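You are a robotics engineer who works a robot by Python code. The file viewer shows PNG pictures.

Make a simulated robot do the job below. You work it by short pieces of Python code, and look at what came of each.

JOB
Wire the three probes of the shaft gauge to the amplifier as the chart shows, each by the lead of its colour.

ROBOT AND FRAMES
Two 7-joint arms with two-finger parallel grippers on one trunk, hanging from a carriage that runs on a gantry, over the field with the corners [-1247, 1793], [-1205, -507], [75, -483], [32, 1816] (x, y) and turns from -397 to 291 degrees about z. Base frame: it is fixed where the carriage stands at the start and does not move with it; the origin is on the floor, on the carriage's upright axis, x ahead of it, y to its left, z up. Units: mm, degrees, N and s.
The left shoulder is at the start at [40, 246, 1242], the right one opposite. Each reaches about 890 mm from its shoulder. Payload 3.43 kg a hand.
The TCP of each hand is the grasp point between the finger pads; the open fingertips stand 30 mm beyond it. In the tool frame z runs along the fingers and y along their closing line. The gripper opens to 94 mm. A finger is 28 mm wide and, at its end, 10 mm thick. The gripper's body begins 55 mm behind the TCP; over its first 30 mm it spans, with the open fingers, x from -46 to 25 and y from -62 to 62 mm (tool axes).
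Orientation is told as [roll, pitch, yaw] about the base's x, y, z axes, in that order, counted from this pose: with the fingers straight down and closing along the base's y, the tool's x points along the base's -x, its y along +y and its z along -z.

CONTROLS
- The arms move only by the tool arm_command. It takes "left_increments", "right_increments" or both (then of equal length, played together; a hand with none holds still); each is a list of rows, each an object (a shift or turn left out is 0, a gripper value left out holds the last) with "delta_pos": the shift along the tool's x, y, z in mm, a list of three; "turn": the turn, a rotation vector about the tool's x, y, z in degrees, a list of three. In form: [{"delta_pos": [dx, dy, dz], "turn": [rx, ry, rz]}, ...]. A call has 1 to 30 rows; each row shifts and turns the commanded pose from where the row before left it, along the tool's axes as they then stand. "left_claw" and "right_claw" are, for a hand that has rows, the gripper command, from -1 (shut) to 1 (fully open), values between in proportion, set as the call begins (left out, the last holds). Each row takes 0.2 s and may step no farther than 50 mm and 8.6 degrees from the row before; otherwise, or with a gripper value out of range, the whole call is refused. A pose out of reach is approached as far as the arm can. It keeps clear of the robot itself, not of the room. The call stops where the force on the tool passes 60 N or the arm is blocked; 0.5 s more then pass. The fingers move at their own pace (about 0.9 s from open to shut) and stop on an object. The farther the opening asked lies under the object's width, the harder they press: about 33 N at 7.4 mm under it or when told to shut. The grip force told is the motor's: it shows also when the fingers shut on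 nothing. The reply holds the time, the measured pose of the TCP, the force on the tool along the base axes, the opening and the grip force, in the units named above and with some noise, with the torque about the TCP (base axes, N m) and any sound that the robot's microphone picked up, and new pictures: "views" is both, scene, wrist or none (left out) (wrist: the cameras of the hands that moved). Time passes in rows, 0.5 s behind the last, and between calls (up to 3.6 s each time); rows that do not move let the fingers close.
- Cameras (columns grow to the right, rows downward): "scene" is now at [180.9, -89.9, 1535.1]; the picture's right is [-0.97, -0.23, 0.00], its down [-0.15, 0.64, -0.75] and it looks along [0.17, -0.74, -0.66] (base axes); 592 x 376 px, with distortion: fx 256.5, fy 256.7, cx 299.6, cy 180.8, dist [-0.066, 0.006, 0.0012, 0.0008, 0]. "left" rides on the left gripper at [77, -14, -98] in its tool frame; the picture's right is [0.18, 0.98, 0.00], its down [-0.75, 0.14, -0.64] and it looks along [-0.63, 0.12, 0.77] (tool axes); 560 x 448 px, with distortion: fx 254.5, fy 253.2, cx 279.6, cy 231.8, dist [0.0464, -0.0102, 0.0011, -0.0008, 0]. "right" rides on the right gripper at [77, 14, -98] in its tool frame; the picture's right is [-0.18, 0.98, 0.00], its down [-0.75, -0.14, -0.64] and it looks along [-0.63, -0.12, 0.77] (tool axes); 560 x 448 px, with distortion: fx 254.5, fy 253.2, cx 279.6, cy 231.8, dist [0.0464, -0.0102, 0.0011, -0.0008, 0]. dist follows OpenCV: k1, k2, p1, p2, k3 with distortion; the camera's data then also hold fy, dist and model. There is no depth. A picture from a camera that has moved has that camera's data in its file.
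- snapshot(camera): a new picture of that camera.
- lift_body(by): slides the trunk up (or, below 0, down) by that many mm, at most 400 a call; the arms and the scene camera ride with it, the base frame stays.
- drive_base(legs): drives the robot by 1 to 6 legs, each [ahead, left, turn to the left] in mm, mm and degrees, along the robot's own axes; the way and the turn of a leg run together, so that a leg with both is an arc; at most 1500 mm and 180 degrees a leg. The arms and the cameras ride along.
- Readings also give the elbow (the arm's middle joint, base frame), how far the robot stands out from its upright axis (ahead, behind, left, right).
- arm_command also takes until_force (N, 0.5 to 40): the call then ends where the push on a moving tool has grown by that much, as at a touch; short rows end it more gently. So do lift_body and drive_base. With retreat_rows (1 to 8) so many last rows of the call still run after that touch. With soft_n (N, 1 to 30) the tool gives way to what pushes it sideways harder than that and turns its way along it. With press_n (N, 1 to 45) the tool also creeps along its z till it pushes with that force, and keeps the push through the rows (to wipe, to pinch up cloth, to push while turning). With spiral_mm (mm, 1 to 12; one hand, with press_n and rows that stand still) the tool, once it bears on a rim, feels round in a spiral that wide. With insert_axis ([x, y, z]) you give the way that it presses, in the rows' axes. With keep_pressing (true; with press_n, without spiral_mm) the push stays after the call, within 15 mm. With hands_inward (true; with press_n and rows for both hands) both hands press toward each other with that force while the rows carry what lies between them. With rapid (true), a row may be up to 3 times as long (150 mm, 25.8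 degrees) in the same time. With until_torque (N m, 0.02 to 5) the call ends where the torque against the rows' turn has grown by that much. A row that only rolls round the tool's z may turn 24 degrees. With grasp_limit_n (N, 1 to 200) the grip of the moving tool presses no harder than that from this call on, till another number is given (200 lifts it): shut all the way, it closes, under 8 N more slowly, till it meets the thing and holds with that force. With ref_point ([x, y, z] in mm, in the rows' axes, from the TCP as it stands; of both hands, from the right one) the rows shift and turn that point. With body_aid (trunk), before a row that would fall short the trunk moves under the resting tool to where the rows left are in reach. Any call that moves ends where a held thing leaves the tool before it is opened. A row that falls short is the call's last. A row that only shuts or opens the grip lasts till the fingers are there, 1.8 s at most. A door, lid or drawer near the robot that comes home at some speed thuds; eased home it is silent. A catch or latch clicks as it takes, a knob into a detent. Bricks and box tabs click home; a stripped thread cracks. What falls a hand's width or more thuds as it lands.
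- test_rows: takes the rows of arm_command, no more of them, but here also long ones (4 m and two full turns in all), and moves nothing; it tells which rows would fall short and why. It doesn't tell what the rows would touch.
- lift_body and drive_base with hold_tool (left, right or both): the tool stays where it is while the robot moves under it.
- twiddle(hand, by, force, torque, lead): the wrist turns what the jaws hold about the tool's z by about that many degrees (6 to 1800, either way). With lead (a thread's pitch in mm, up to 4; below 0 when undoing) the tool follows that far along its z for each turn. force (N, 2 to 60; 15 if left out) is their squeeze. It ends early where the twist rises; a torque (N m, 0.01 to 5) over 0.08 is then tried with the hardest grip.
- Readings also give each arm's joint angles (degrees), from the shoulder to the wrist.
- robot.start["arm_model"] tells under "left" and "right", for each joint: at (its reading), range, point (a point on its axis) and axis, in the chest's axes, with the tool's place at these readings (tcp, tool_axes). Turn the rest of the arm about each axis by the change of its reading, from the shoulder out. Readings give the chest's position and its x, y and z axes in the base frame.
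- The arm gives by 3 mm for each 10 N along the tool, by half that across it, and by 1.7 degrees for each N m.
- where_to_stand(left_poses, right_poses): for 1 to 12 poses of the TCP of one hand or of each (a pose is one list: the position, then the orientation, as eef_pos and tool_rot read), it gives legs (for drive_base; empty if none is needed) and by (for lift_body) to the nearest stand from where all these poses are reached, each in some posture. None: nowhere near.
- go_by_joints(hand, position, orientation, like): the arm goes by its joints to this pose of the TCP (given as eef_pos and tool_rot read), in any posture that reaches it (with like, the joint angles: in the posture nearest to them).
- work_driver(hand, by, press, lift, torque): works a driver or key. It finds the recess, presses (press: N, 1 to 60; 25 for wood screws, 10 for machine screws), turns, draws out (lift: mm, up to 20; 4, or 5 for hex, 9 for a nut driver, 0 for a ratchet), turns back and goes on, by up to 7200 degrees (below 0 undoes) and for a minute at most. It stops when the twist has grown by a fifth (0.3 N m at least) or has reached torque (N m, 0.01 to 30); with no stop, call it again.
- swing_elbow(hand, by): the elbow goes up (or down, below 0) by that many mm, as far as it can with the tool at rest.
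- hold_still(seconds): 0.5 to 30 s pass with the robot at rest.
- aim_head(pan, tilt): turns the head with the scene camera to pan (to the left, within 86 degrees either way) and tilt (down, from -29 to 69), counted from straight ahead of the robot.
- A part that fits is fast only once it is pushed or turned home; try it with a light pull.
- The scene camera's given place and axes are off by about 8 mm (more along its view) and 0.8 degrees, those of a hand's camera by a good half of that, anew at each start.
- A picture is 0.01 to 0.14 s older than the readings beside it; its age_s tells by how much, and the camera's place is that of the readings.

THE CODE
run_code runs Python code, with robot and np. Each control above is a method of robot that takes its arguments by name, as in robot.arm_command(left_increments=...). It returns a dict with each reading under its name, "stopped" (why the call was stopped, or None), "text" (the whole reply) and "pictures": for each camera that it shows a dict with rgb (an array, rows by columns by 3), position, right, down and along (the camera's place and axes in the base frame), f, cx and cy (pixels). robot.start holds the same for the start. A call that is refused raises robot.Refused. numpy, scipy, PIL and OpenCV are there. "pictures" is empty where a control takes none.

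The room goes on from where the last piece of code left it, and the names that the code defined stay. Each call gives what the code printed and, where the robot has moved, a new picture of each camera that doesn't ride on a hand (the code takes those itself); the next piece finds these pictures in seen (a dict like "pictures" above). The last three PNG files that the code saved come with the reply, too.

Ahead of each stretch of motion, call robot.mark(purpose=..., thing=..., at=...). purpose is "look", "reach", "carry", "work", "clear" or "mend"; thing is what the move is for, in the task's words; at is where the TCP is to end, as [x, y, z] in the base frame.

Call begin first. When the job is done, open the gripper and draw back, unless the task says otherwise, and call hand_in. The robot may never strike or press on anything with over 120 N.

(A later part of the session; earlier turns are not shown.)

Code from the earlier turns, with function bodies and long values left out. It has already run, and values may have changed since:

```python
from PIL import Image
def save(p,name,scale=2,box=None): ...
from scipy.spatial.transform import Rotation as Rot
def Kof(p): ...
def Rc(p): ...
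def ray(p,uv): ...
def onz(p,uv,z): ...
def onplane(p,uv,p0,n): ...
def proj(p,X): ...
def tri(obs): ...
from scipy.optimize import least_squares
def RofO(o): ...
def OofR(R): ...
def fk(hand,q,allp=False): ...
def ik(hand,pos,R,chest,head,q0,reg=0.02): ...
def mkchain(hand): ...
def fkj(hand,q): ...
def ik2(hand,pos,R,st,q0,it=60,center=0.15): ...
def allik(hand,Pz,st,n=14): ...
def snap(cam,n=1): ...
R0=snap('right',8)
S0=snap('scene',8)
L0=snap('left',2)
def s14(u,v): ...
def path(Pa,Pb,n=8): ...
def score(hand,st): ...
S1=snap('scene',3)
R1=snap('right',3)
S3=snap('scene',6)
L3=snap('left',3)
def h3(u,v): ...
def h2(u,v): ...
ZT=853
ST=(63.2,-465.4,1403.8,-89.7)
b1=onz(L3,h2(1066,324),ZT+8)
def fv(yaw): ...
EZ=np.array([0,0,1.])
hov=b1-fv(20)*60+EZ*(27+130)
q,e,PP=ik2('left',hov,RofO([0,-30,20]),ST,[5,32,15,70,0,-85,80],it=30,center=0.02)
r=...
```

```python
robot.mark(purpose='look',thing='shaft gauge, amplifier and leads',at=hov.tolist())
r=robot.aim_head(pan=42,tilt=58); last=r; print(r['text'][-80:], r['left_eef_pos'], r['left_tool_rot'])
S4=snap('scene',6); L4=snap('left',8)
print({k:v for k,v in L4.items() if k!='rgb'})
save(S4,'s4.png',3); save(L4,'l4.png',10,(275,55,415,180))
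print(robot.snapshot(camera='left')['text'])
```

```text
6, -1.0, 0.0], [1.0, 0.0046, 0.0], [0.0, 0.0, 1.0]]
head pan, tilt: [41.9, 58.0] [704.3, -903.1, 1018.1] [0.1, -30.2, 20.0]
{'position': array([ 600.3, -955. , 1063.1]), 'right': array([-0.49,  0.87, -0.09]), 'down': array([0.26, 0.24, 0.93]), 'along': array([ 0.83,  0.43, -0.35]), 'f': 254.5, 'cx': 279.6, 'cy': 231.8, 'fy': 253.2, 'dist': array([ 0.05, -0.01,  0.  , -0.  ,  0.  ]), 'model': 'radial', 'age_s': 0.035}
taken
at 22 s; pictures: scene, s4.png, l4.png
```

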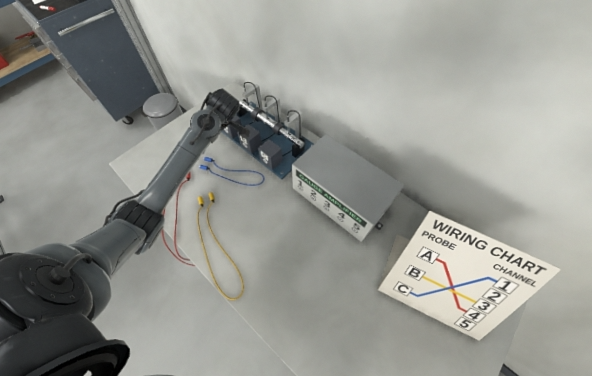

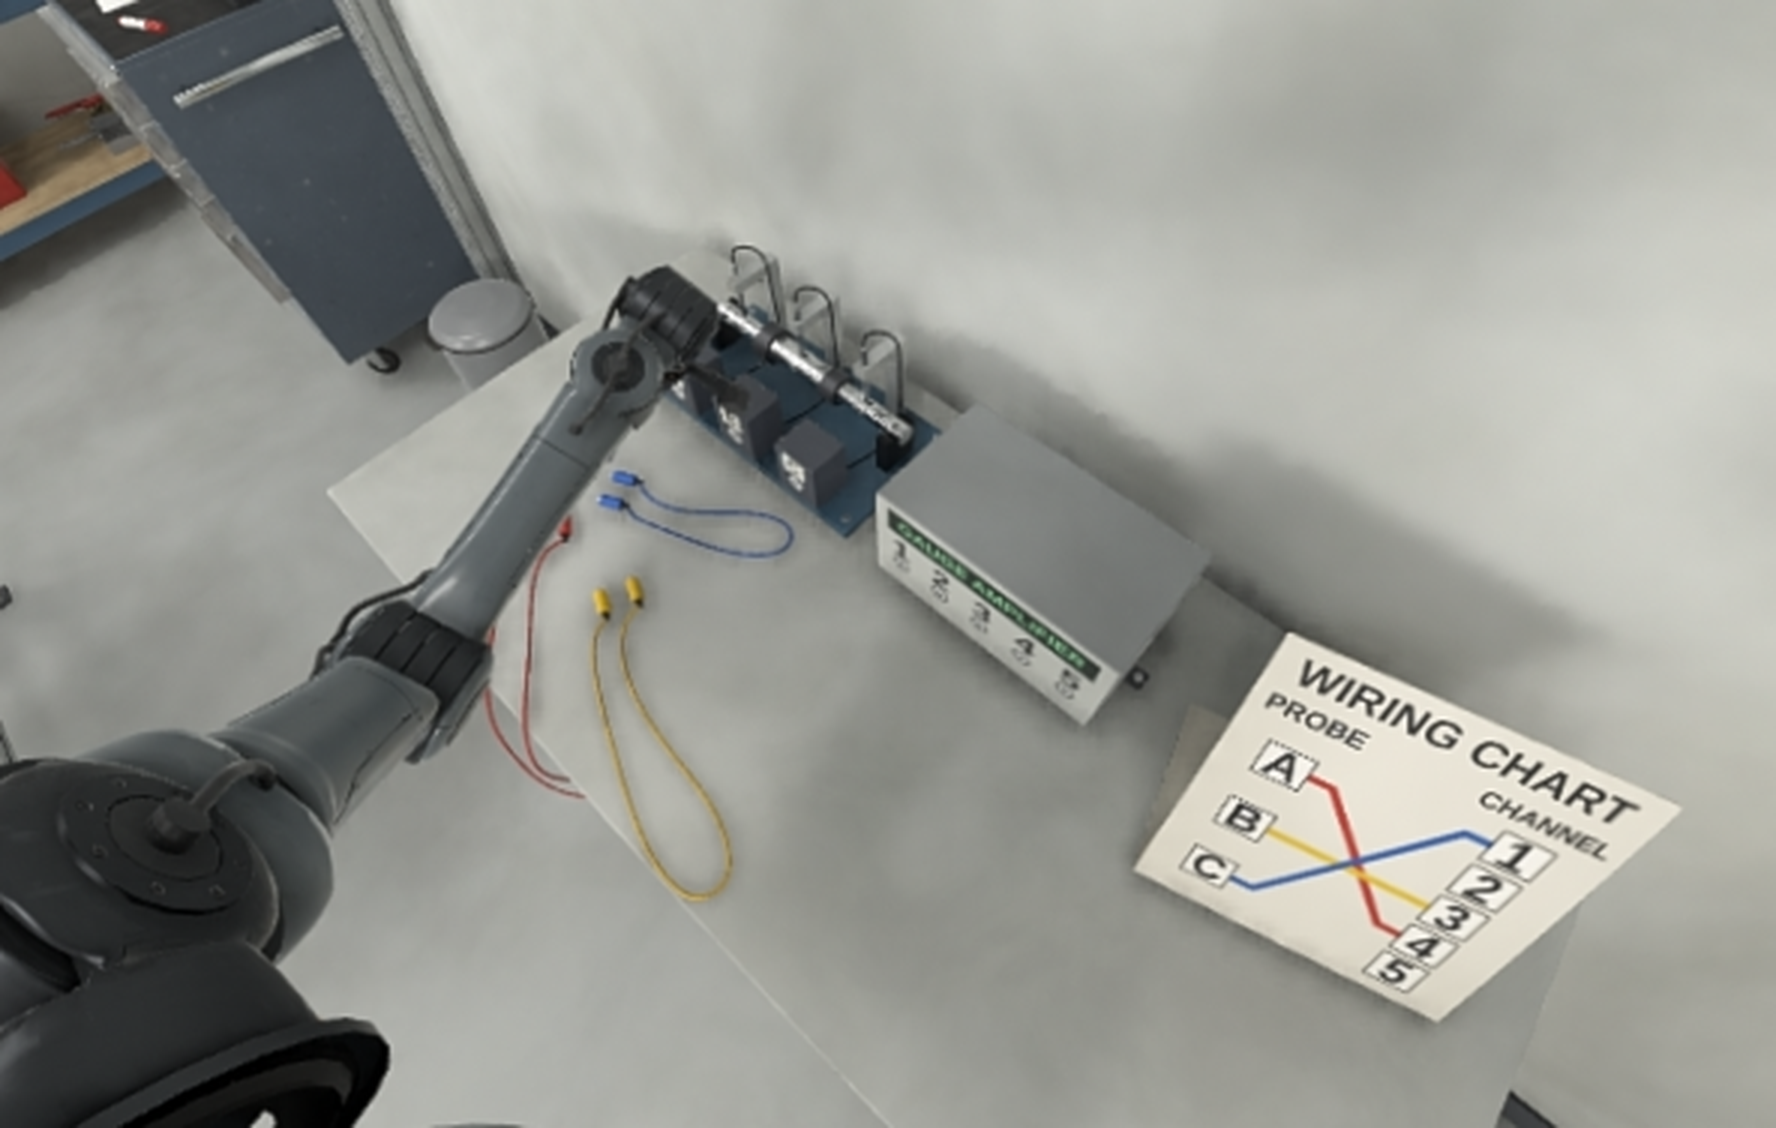

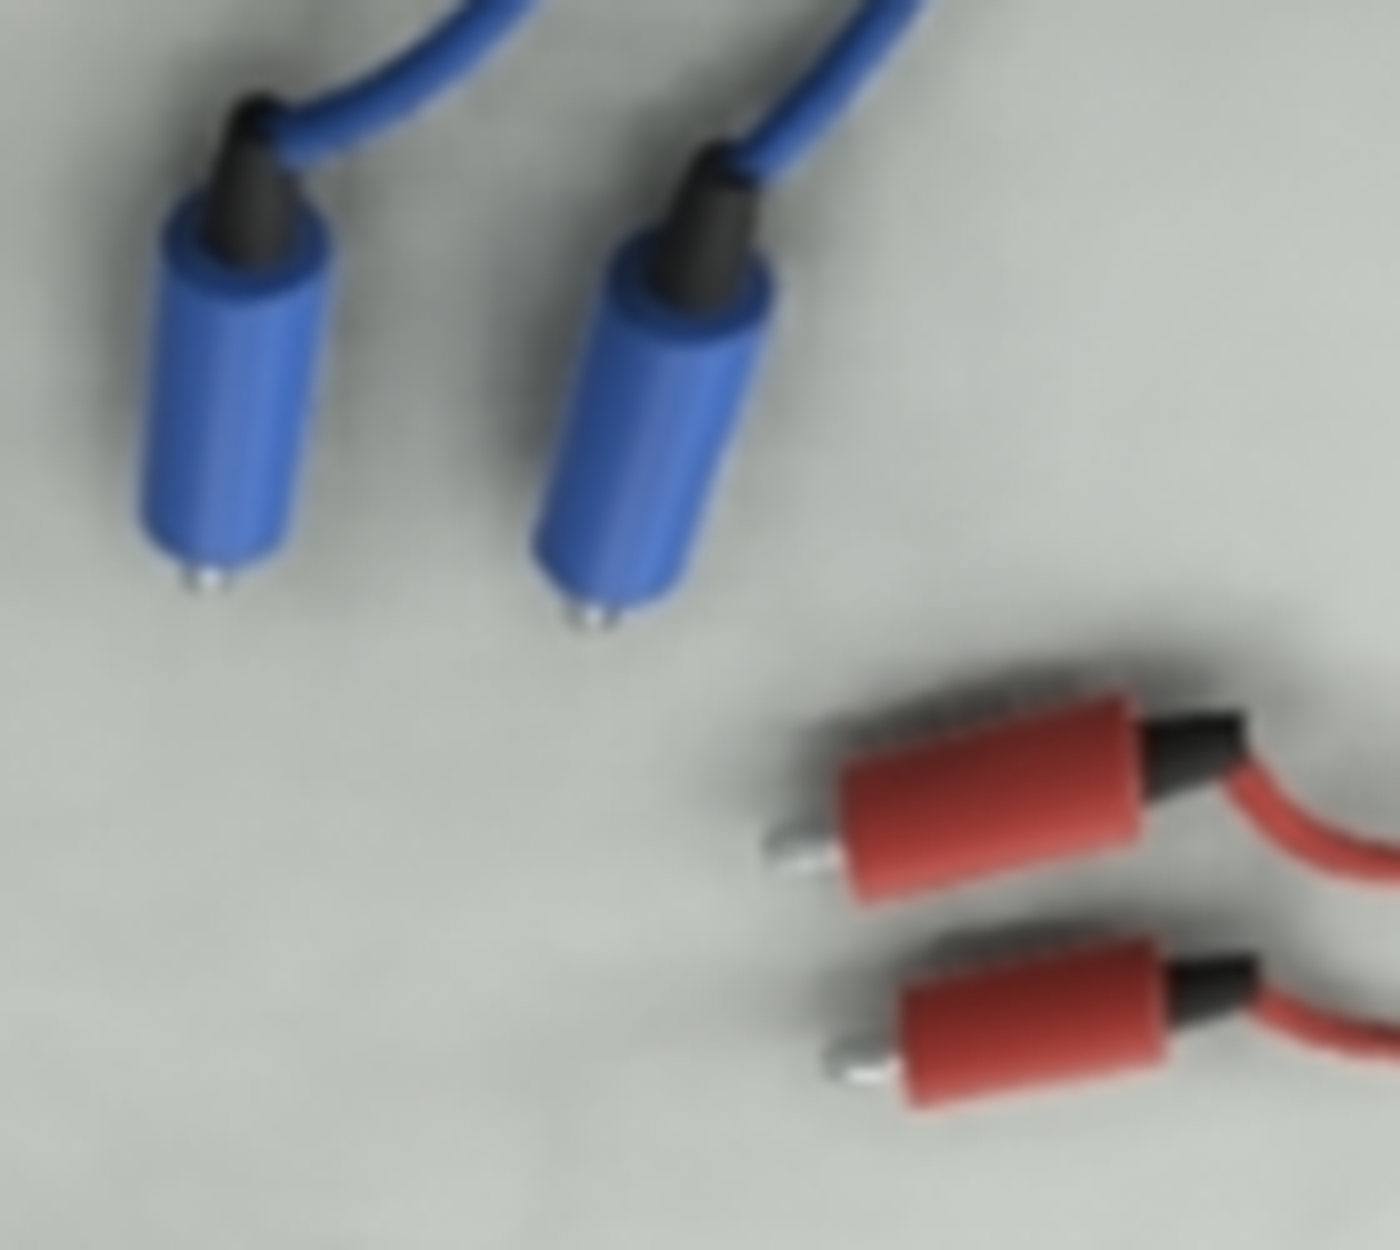

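```python
from PIL import ImageDraw
np.set_printoptions(precision=4,suppress=True)
for i in range(4):
    x=robot.snapshot(camera='left')['pictures']['left']; print(x['position'],x['right'],x['along'])
def orth(M): u,_,v=np.linalg.svd(M); return u@v
# nominal mount from the pictures
for P_,rd in [(L0,robot.start),(L4,last)]:
    Rt=RofO(rd['left_tool_rot']); print(Rt.T@(P_['position']-np.array(rd['left_eef_pos']))); print((Rt.T@Rc(P_)).T)
np.set_printoptions(precision=2,suppress=True)
def show(p,name,box,scale,pts=[],lines=[],gamma=1,grid=0):
    a=np.asarray(p['rgb'],float); a=255*(a/255)**gamma
    im=Image.fromarray(a.clip(0,255).astype(np.uint8)).crop(box); im=im.resize((int(im.width*scale),int(im.height*scale)),Image.BICUBIC)
    d=ImageDraw.Draw(im); T=lambda u:((u[0]+.5-box[0])*scale,(u[1]+.5-box[1])*scale)
    for u in pts:
        x,y=T(u); d.line([x-6,y,x+6,y],fill=(0,255,0)); d.line([x,y-6,x,y+6],fill=(0,255,0))
    for l in lines: d.line([T(u) for u in l],fill=(0,255,0))
    im.save(name)
Rt=RofO(last['left_tool_rot']);pt=np.array(last['left_eef_pos'])
ls=[proj(L4,[pt+Rt@np.array(v) for v in [(14,s*47,-20),(14,s*47,30),(-14,s*47,30),(-14,s*47,-20)]]) for s in (1,-1)]
ls+=[proj(L4,[pt+Rt@np.array(v) for v in [(14,s*47,30),(14,s*57,30)]]) for s in (1,-1)]
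ls+=[proj(L4,[pt+Rt@np.array((25,y,-55)) for y in np.linspace(-62,62,9)])]
show(L4,'a.png',(40,130,520,400),3.5,lines=ls,gamma=0.6)
show(L4,'b.png',(130,145,220,275),9,lines=ls,gamma=0.6)
show(L4,'c.png',(345,180,455,310),9,lines=ls,gamma=0.6)
```

```text
[ 600.3 -955.  1063.1] [-0.4851  0.8695 -0.0923] [ 0.8348  0.4291 -0.3451]
[ 600.3 -955.  1063.1] [-0.4851  0.8695 -0.0923] [ 0.8348  0.4291 -0.3451]
[ 600.3 -955.  1063.1] [-0.4851  0.8695 -0.0923] [ 0.8348  0.4291 -0.3451]
[ 600.3 -955.  1063.1] [-0.4851  0.8695 -0.0923] [ 0.8348  0.4291 -0.3451]
[ 77.3 -15.1 -98.3]
[[ 0.1842  0.9829  0.0006]
 [-0.7546  0.1418 -0.6407]
 [-0.6298  0.1176  0.7678]]
[ 77.1696 -13.0307 -97.0034]
[[ 0.1834  0.983   0.0018]
 [-0.7537  0.1417 -0.6419]
 [-0.6312  0.1164  0.7669]]
at 22 s; pictures: a.png, b.png, c.png
```

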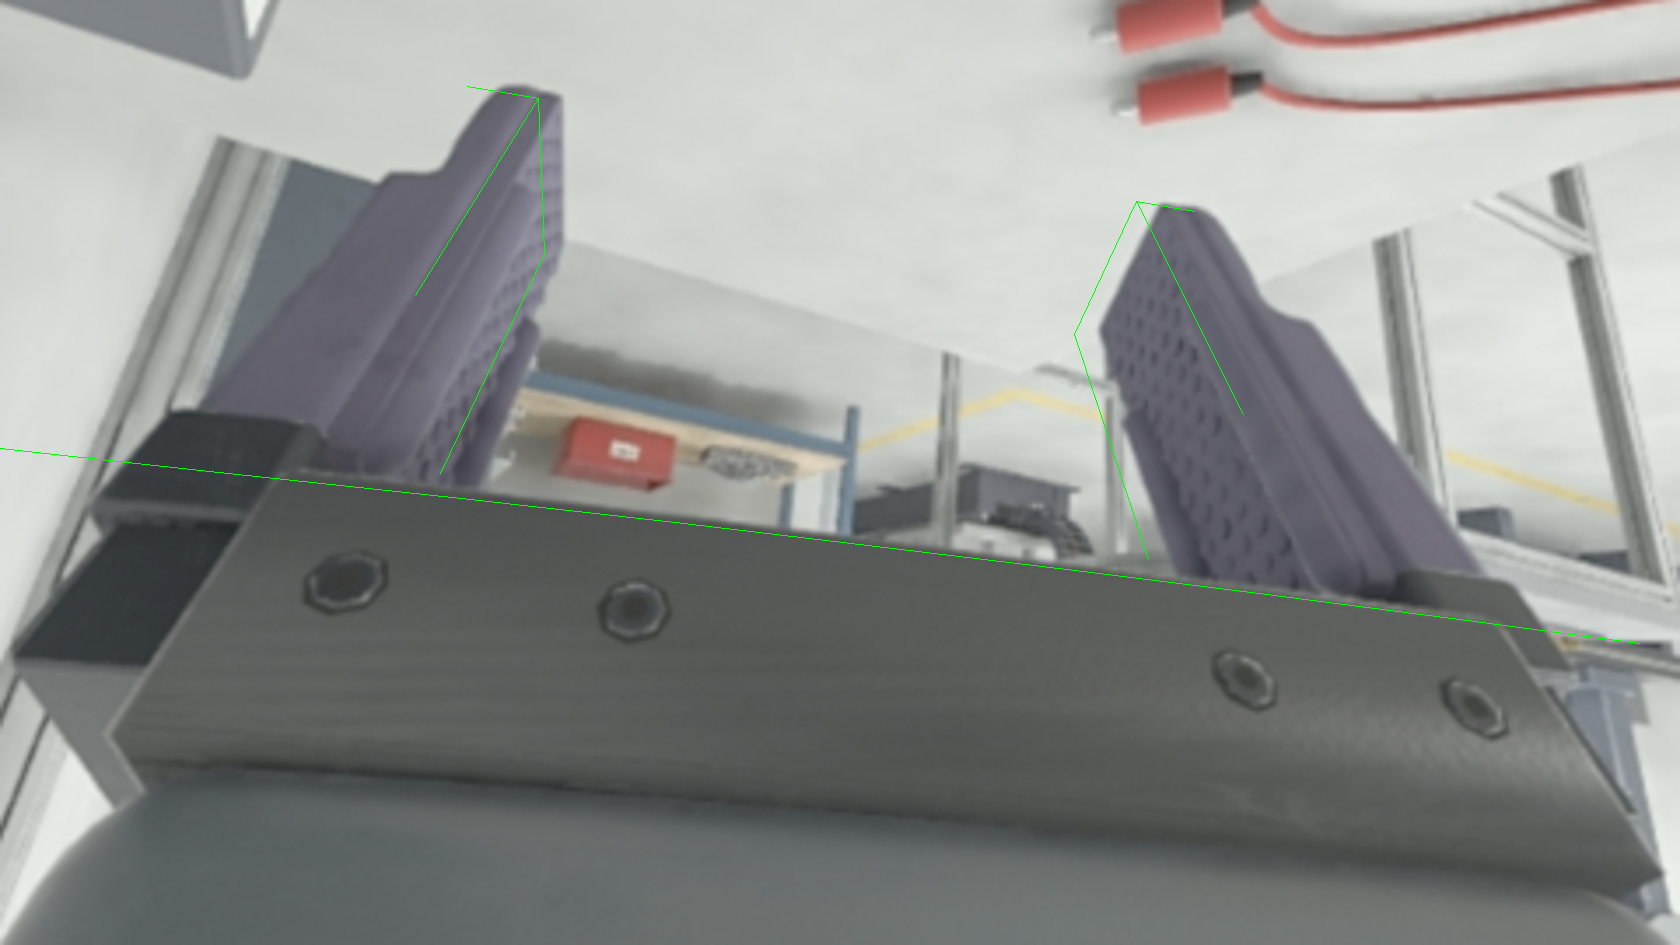

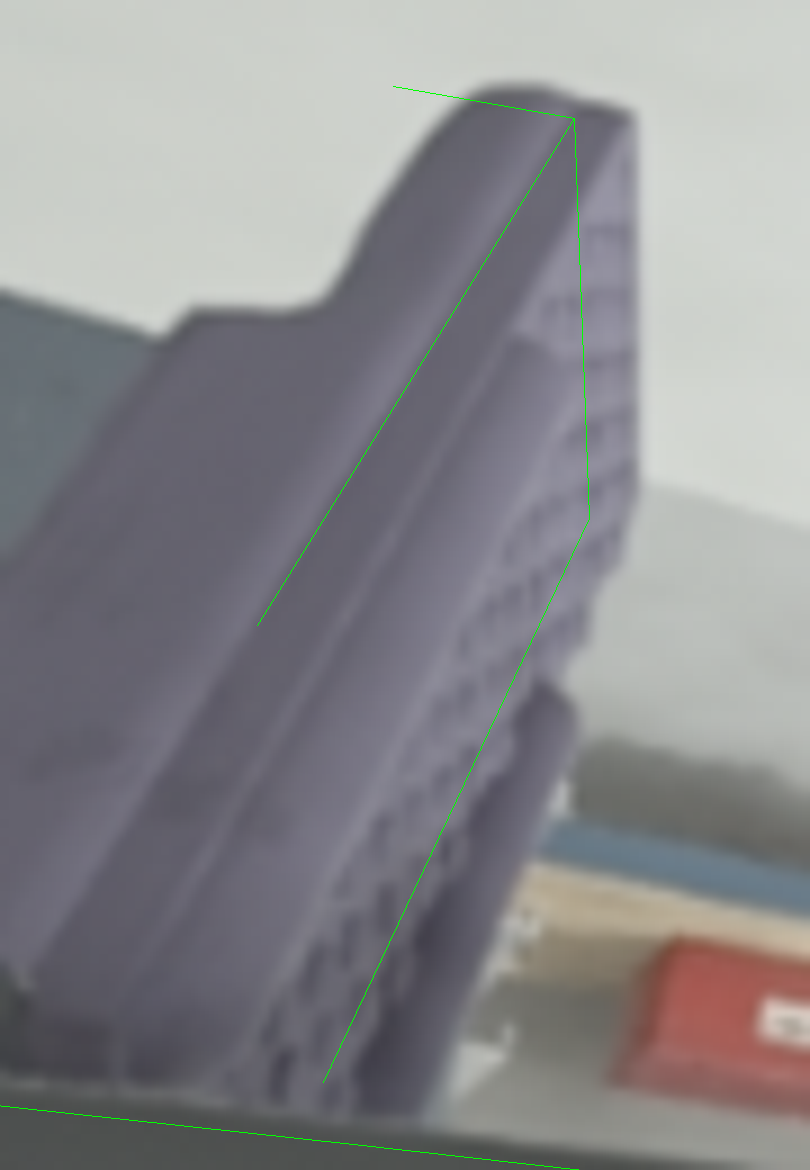

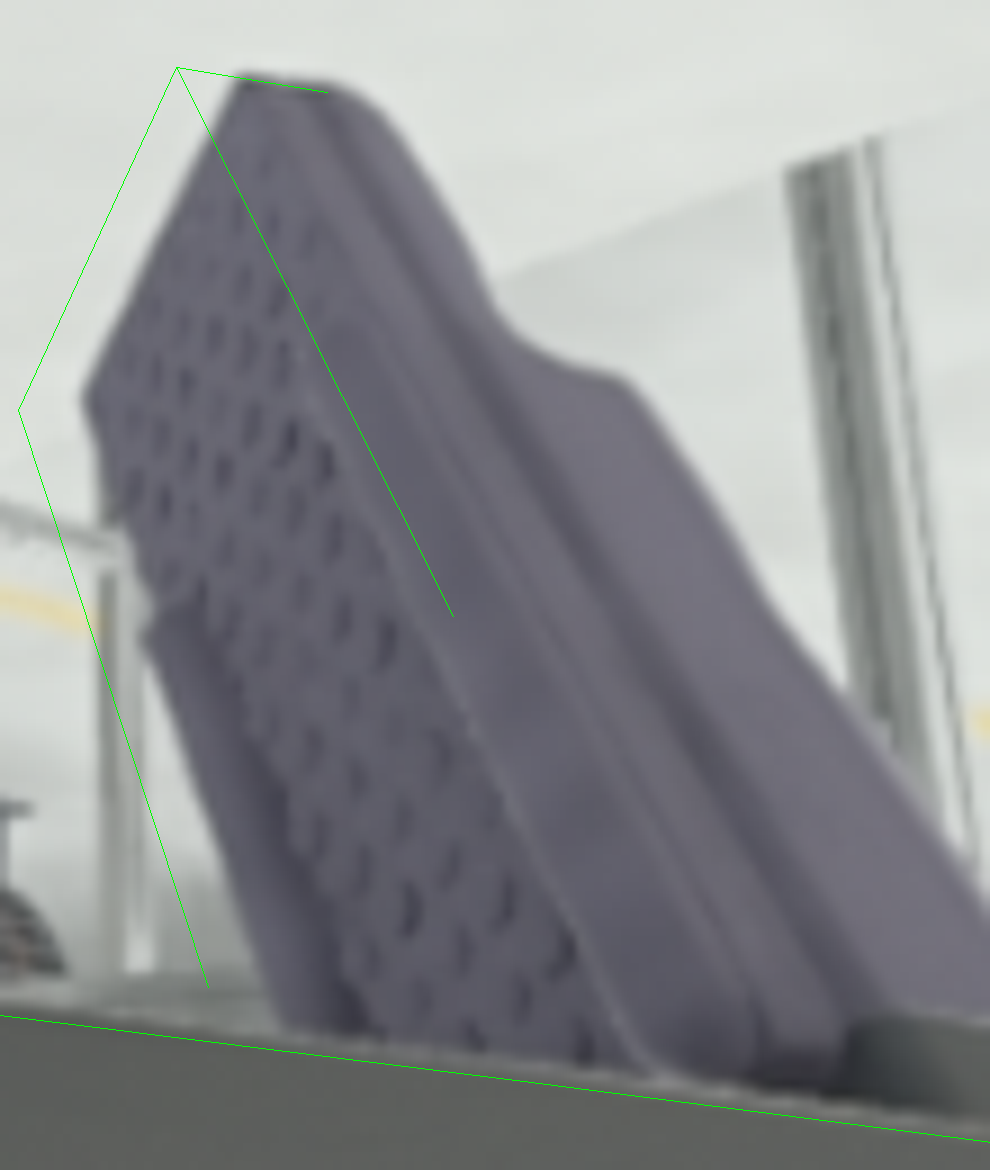

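```python
show(L3,'a.png',(270,140,560,260),6)
show(R1,'b.png',(0,40,300,290),5)
show(L4,'c.png',(0,0,170,170),7,gamma=0.7)
```

```text
at 22 s; pictures: a.png, b.png, c.png
```

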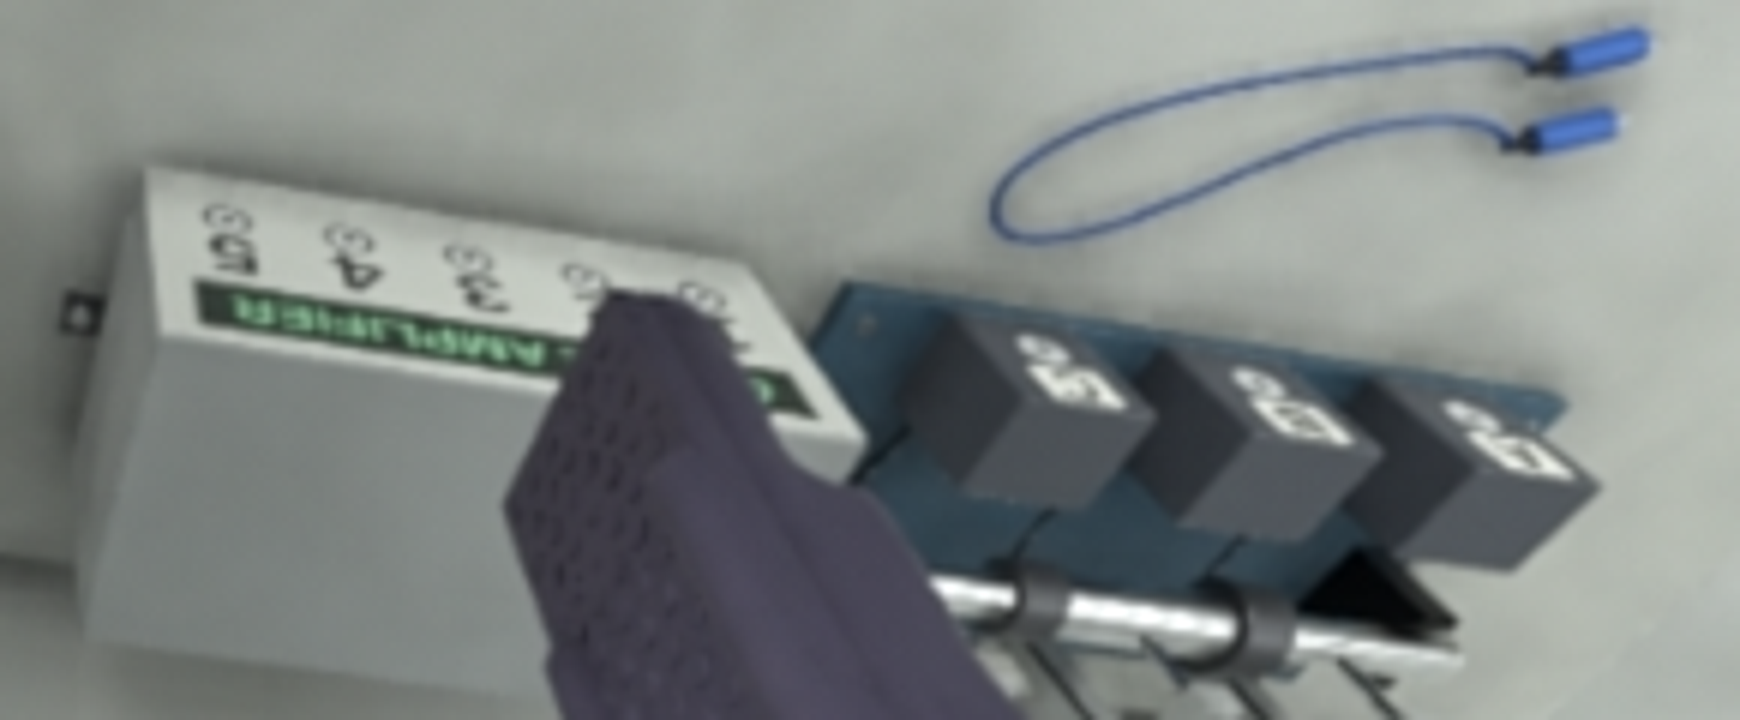

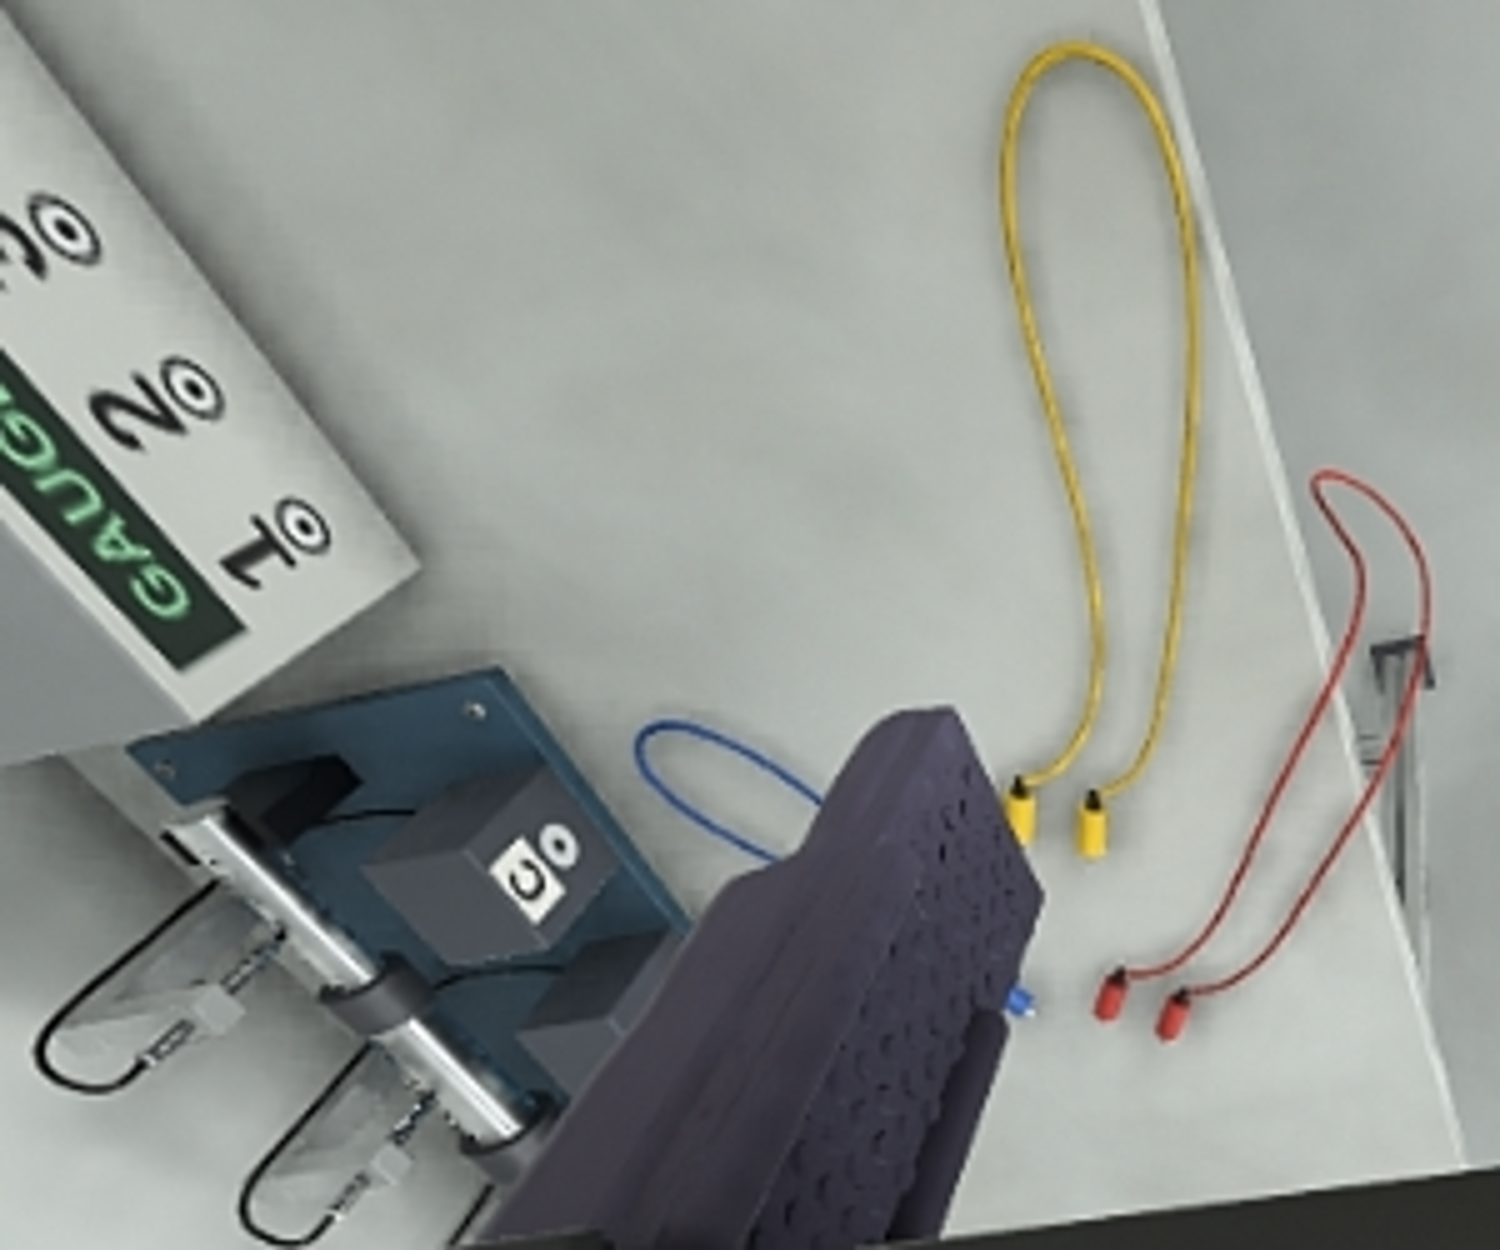

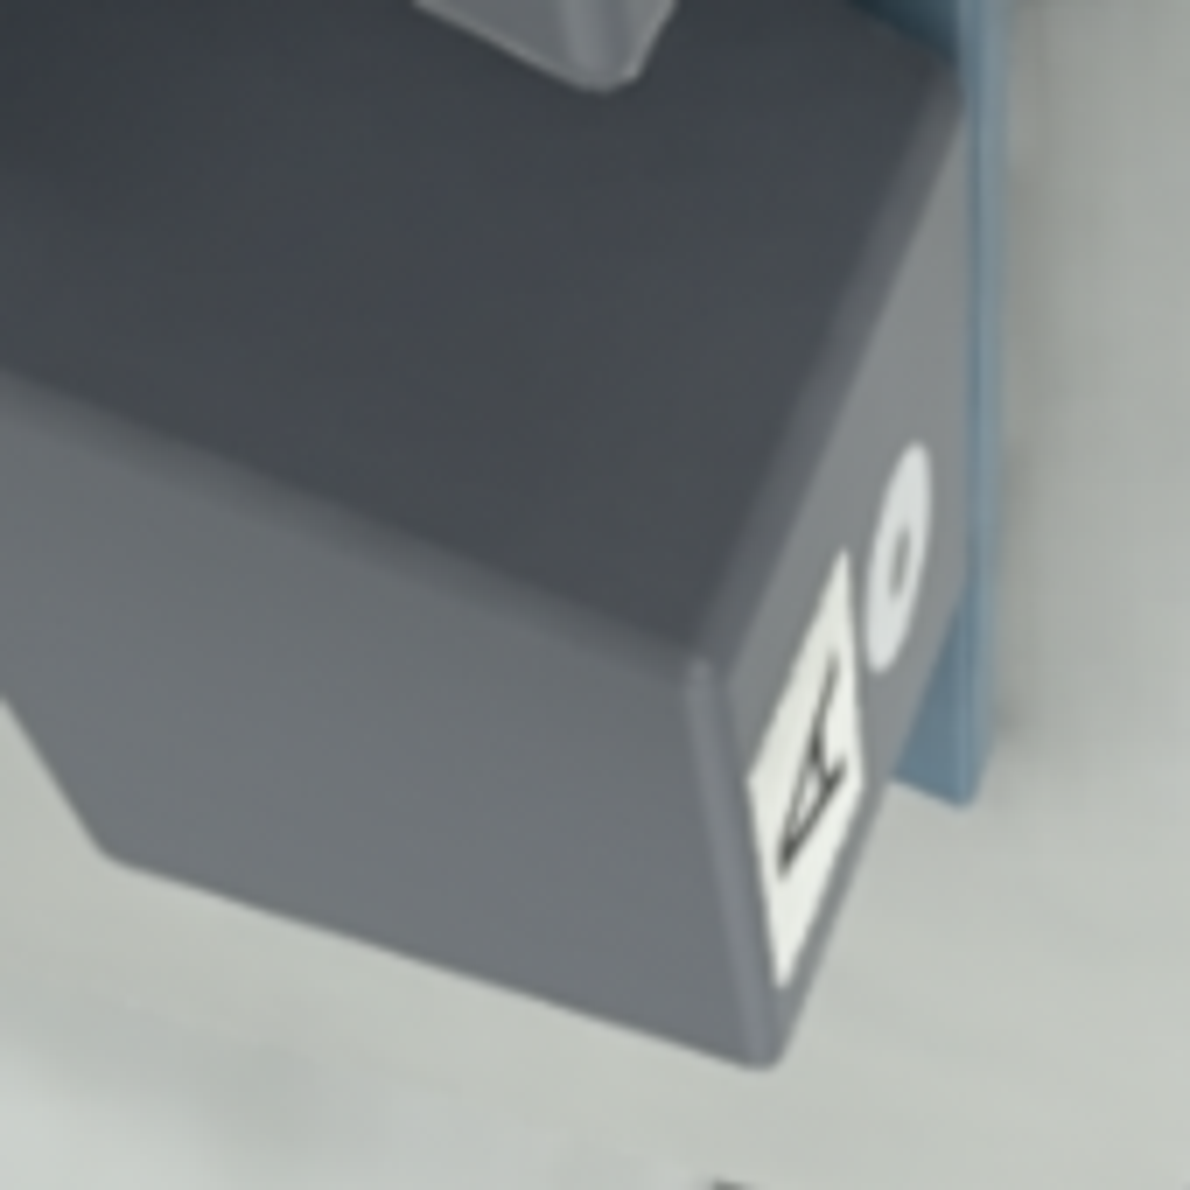

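```python
show(S4,'d.png',(180,110,410,250),7)
show(S0,'e.png',(180,100,380,200),8)
show(S1,'f.png',(180,120,380,220),8)
```

```text
at 22 s; pictures: d.png, e.png, f.png
```

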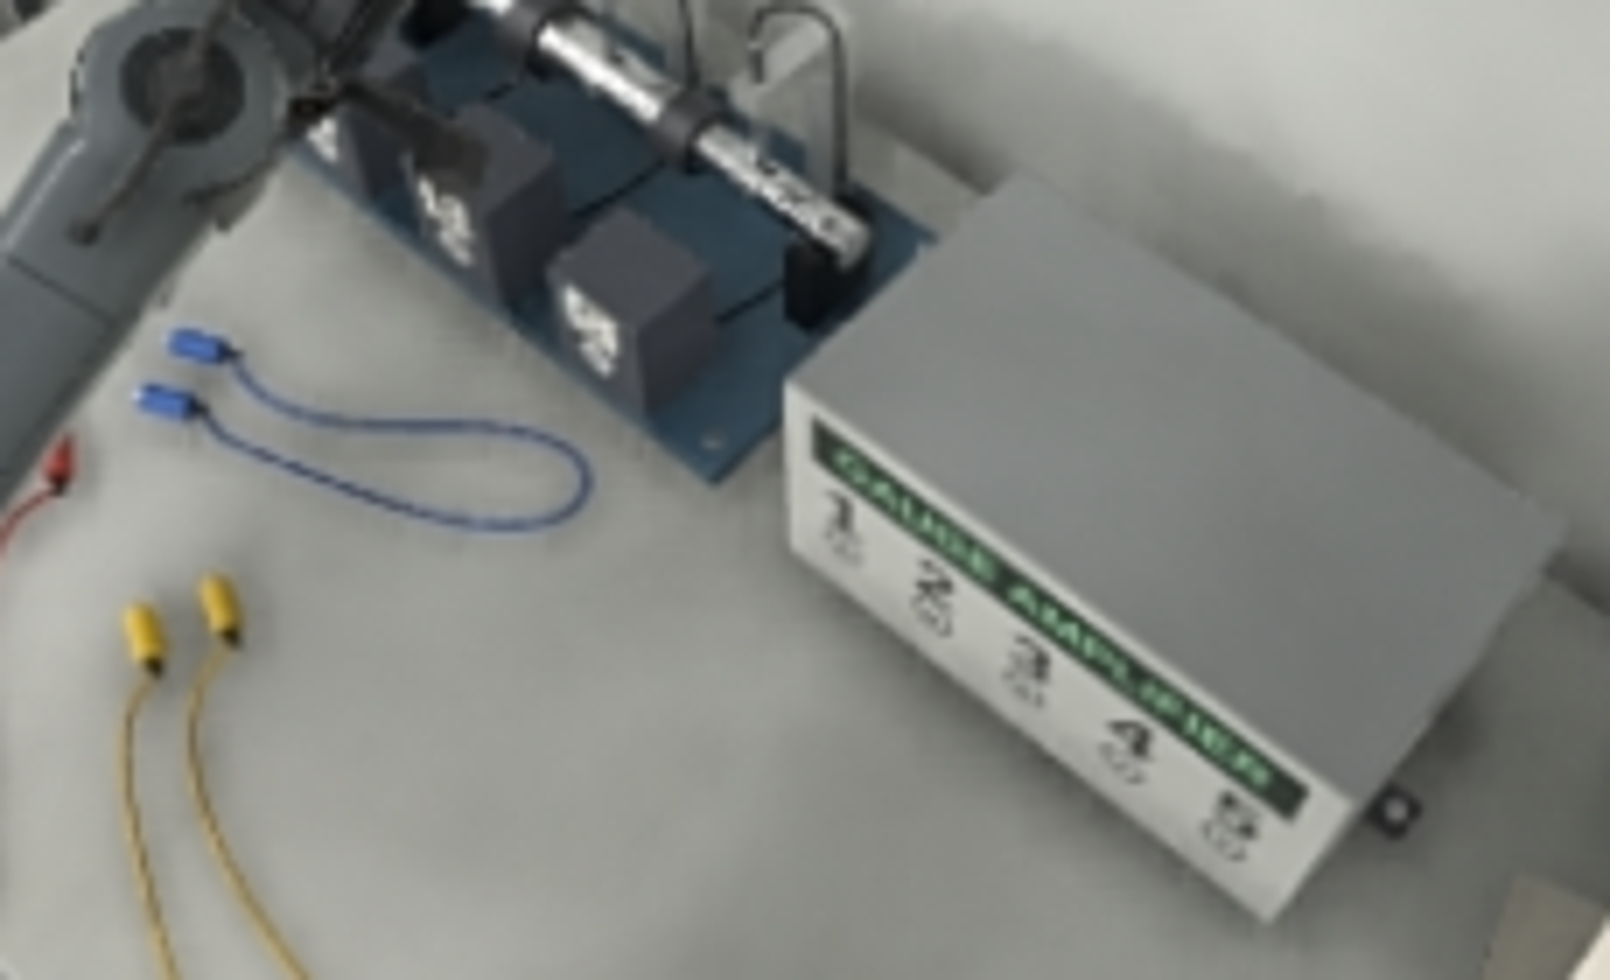

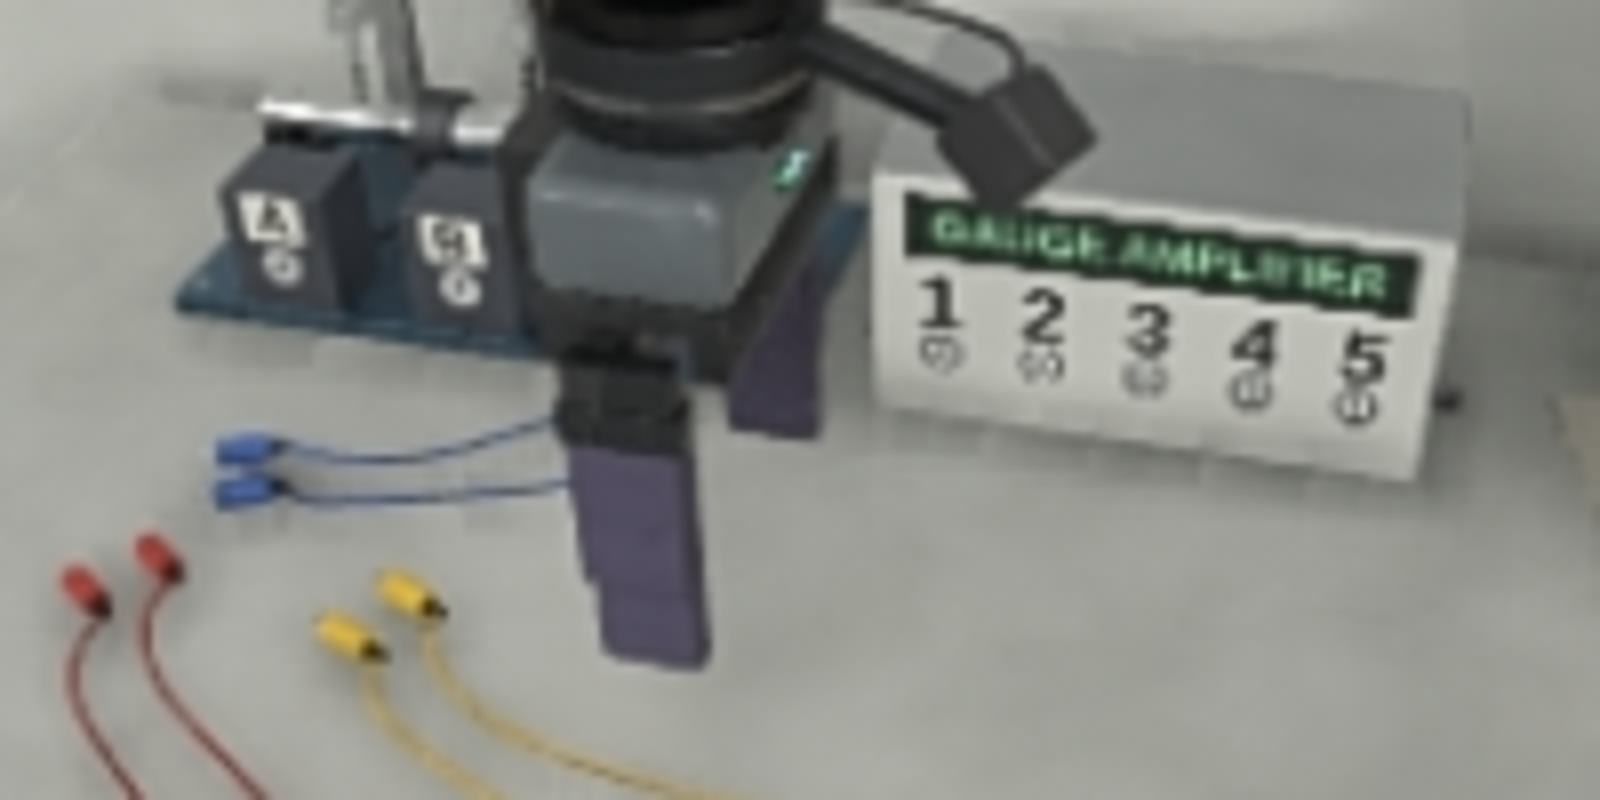

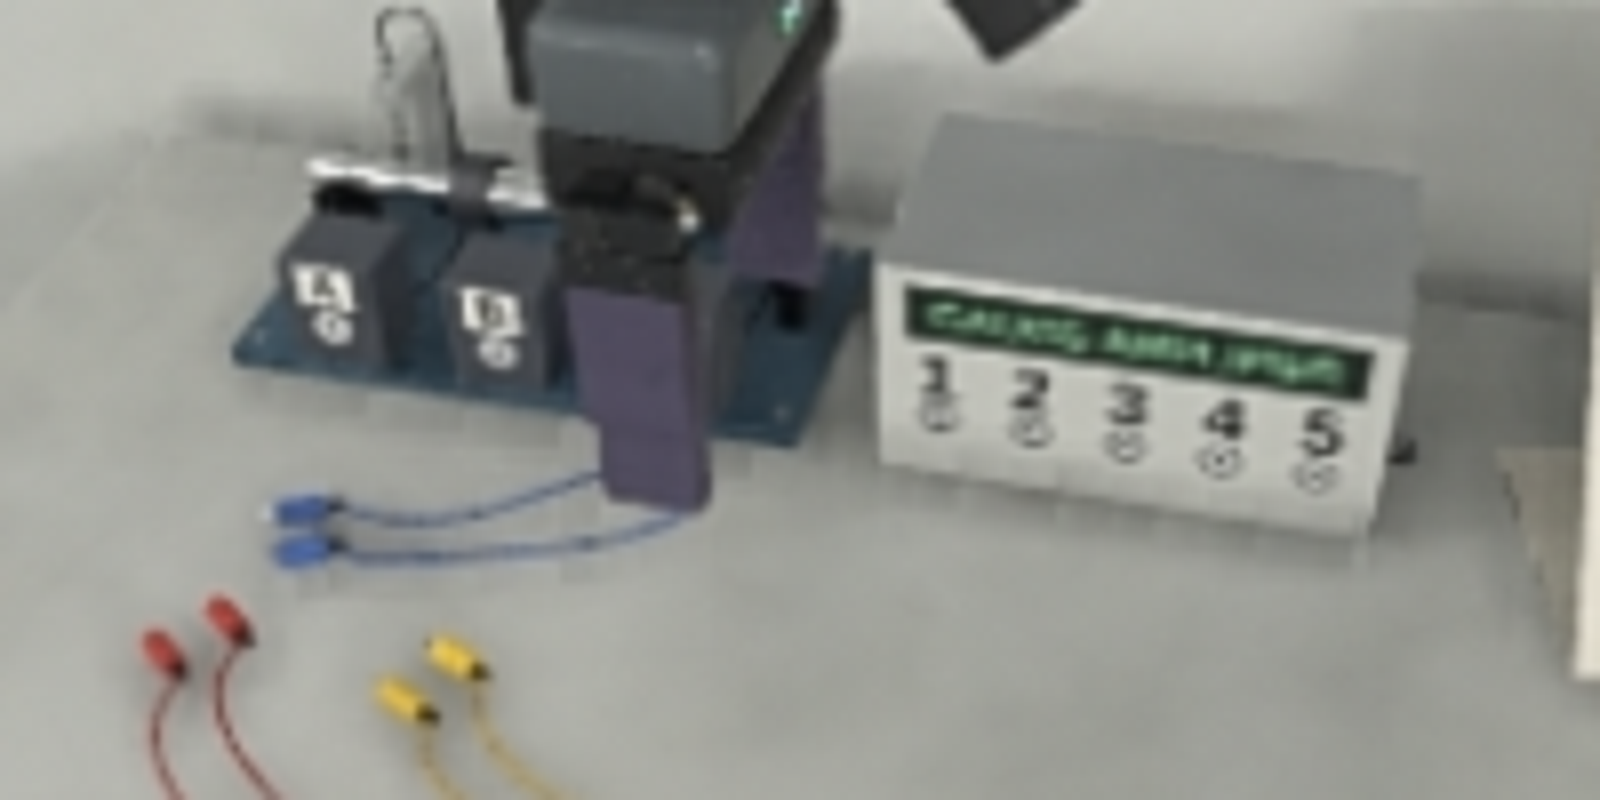

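```python
def Z(box,s): return lambda u,v:(box[0]+u/s-.5,box[1]+v/s-.5)
VIEWS={'S0':(S0,'scene'),'S1':(S1,'scene'),'S4':(S4,'scene'),'R0':(R0,'right'),'R1':(R1,'right'),'L3':(L3,'left'),'L4':(L4,'left')}
OBS=[]
def add(view,z,sig=0.4,**kw):
    for k,v in kw.items(): OBS.append((view,k,np.array(z(*v)),sig))
add('L3',Z((270,140),6),s5=(228,217),s4=(349,238),s3=(468,258),s2=(585,278),s1=(701,297),sC=(1042,350),sB=(1258,383),sA=(1470,415),b2=(1602,53),b1=(1572,130),scr=(867,323),ampFL=(742,261),ampTL=(866,443),ampFR=(146,166),ampTR=(163,335),bolt=(80,316))
add('R1',Z((0,40),5),s3=(66,230),s2=(194,389),s1=(303,527),sC=(559,846),scr=(474,710),ampFL=(422,570),ampTL=(197,725),y1=(1093,828),r2=(1111,997),r1=(1174,1017))
add('R0',Z((0,180),5),sC=(362,365),scr=(247,205),ampFL=(167,38),y1=(1027,326))
add('L4',Z((0,0),7),sA=(899,562))
add('L4',Z((275,55),10),b1=(231,384),b2=(648,427),r2=(992,798),r1=(1035,1022))
add('S4',Z((180,110),7),s1=(843,549),s2=(933,618),s3=(1026,691),s4=(1122,765),s5=(1223,844),sC=(600,357),sB=(459,248),scr=(713,441),b1=(197,346),b2=(167,402),y1=(146,632),y2=(220,602),ampFL=(793,549),ampTL=(785,381),ampFR=(1268,923),ampTR=(1353,805),bolt=(1396,810))
add('S0',Z((180,100),8),s1=(942,352),s2=(1042,365),s3=(1145,378),s4=(1251,392),s5=(1356,405),sA=(283,266),sB=(461,288),b1=(246,448),b2=(244,490),r1=(83,588),r2=(157,556),y1=(343,635),y2=(407,593),ampFL=(878,405),ampFR=(1415,478),ampTR=(1457,240),ampTL=(873,172))
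add('S1',Z((180,120),8),s1=(938,416),s2=(1030,430),s3=(1125,445),s4=(1220,460),s5=(1315,475),sA=(334,328),sB=(498,352),b1=(303,508),b2=(303,550),r1=(162,652),r2=(228,618),y1=(402,697),y2=(456,657),scr=(783,411),ampFL=(884,460),ampFR=(1367,535),ampTR=(1410,338),ampTL=(877,261))
# nominal mounts
def mount(sgn):
    pos=np.array([77,-14*sgn,-98.]);M=orth(np.array([[0.1838*sgn,0.983,0],[-0.7542,0.141*sgn,-0.6413],[-0.6304,0.1179*sgn,0.7673]]).T);return pos,M
MNT={'left':mount(1),'right':mount(-1)}
def toolview(hand,like):
    pos,M=MNT[hand];q={k:like[k] for k in ('f','fy','cx','cy','dist','rgb')};q.update(position=pos,right=M[:,0],down=M[:,1],along=M[:,2]);return q
def toolpose(p,hand='left'):
    pos,M=MNT[hand];R=orth(Rc(p))@M.T;return np.array(p['position'])-R@pos,R
def corr(p,c):
    R=orth(Rc(p));q=dict(p);q['position']=p['position']+R@c[:3];R2=R@Rot.from_rotvec(np.radians(c[3:])).as_matrix()
    q['right'],q['down'],q['along']=R2.T;return q
zb=Z((130,145),9);zc=Z((345,180),9)
FING=[((1,-47),zb(637,110)),((-1,-47),zb(640,497)),((1,47),zc(240,70)),((-1,47),zc(80,398))]
TV=toolview('left',L4)
CAMS=['scene','left','right']
EXTRA=[]
def BA(verbose=True):
    global CAL,LM
    names=sorted({o[1] for o in OBS})
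    x0=np.r_[np.zeros(18),13,np.concatenate([tri([(VIEWS[o[0]][0],o[2]) for o in OBS if o[1]==n])[0] for n in names])]
    idx={n:i for i,n in enumerate(names)}
    byv={v:[o for o in OBS if o[0]==v] for v in VIEWS}
    def f(x):
        C={c:x[6*i:6*i+6] for i,c in enumerate(CAMS)};X=x[19:].reshape(-1,3);res=[]
        for v,os in byv.items():
            if not os: continue
            q=corr(VIEWS[v][0],C[VIEWS[v][1]])
            res.append(((proj(q,X[[idx[o[1]] for o in os]])-np.array([o[2] for o in os]))/np.array([o[3] for o in os])[:,None]).ravel())
        q=corr(TV,C['left'])
        res.append(((proj(q,[(a[0]*x[18],a[1],30) for a,_ in FING])-np.array([u for _,u in FING]))/0.6).ravel())
        res.append(C['scene']/np.array([6,6,10,.7,.7,.7]));res.append(C['left']/np.array([3,3,4,.4,.4,.4]));res.append(C['right']/np.array([3,3,4,.4,.4,.4]))
        G=lambda n:X[idx[n]]
        res.append(np.array([(G(n)[2]-G('b1')[2])/0.3 for n in ('b2','r1','r2','y1','y2')]+[(G(n)[2]-G('sA')[2])/0.1 for n in ('sB','sC')]+[(G(n)[2]-G('s1')[2])/0.1 for n in ('s2','s3','s4','s5')]))
        for a,b,c in [('sA','sB','sC'),('s1','s2','s3'),('s2','s3','s4'),('s3','s4','s5')]: res.append((G(a)+G(c)-2*G(b))/0.5)
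        for e in EXTRA: res.append(np.atleast_1d(e(G)))
        return np.concatenate(res)
    s=least_squares(f,x0,loss='soft_l1');x=s.x
    sd=np.sqrt(np.diag(np.linalg.inv(s.jac.T@s.jac)))
    CAL={c:x[6*i:6*i+6] for i,c in enumerate(CAMS)};LM={n:x[19+3*i:22+3*i] for n,i in idx.items()}
    if verbose:
        print('rms',np.sqrt(np.mean(s.fun**2)),'max',np.abs(s.fun).max(),'pad half',x[18]);print(CAL,sd[6:12])
        for n,i in idx.items(): print(n,LM[n],sd[19+3*i:22+3*i])
    return s
s=BA()
print(proj(corr(TV,CAL['left']),[(a[0]*s.x[18],a[1],30) for a,_ in FING])-np.array([u for _,u in FING]))
```

```text
rms 0.5602019652594558 max 2.2000295643002232 pad half 13.385052416931332
{'scene': array([-2.25, -0.77, 13.67, -1.  ,  0.62, -0.8 ]), 'left': array([-4.94, -0.8 ,  1.7 , -0.3 ,  0.71, -0.31]), 'right': array([ 0.42,  2.9 ,  1.21, -0.42, -0.19,  0.2 ])} [0.31 0.54 0.62 0.2  0.08 0.14]
ampFL [  432.42 -1006.38   865.54] [1.39 2.09 2.32]
ampFR [  138.78 -1011.49   866.85] [1.19 2.43 3.48]
ampTL [  434.4  -1008.63  1008.86] [1.35 1.62 2.22]
ampTR [  138.66 -1011.81  1012.29] [1.12 2.23 3.02]
b1 [ 752.4  -875.74  869.04] [0.89 0.56 1.11]
b2 [ 735.39 -843.11  869.09] [0.79 0.68 1.14]
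bolt [  126.07 -1096.68   866.43] [ 1.76  7.8  13.97]
r1 [ 771.75 -751.16  869.  ] [0.9  1.06 1.13]
r2 [ 749.57 -783.72  869.01] [0.79 0.92 1.12]
s1 [  397.22 -1007.27   906.39] [1.19 1.42 2.08]
s2 [  341.45 -1008.03   906.38] [1.09 1.42 2.08]
s3 [  285.68 -1008.84   906.38] [1.03 1.49 2.08]
s4 [  229.92 -1009.69   906.39] [1.   1.6  2.08]
s5 [  174.18 -1010.54   906.39] [1.06 1.78 2.08]
sA [ 782.91 -996.49  907.88] [1.89 0.65 1.71]
sB [  673.55 -1000.17   907.87] [1.54 0.84 1.72]
sC [  564.31 -1003.75   907.88] [1.43 1.34 1.71]
scr [  497.76 -1018.57   881.07] [1.47 1.86 2.26]
y1 [ 629.73 -752.68  869.01] [1.32 1.09 1.15]
y2 [ 616.01 -788.4   869.03] [1.4  1.43 1.15]
[[ 0.35 -0.01]
 [ 0.19 -0.01]
 [-0.14  0.12]
 [-0.47  0.06]]
at 22 s; pictures: none, as the robot has not moved
```

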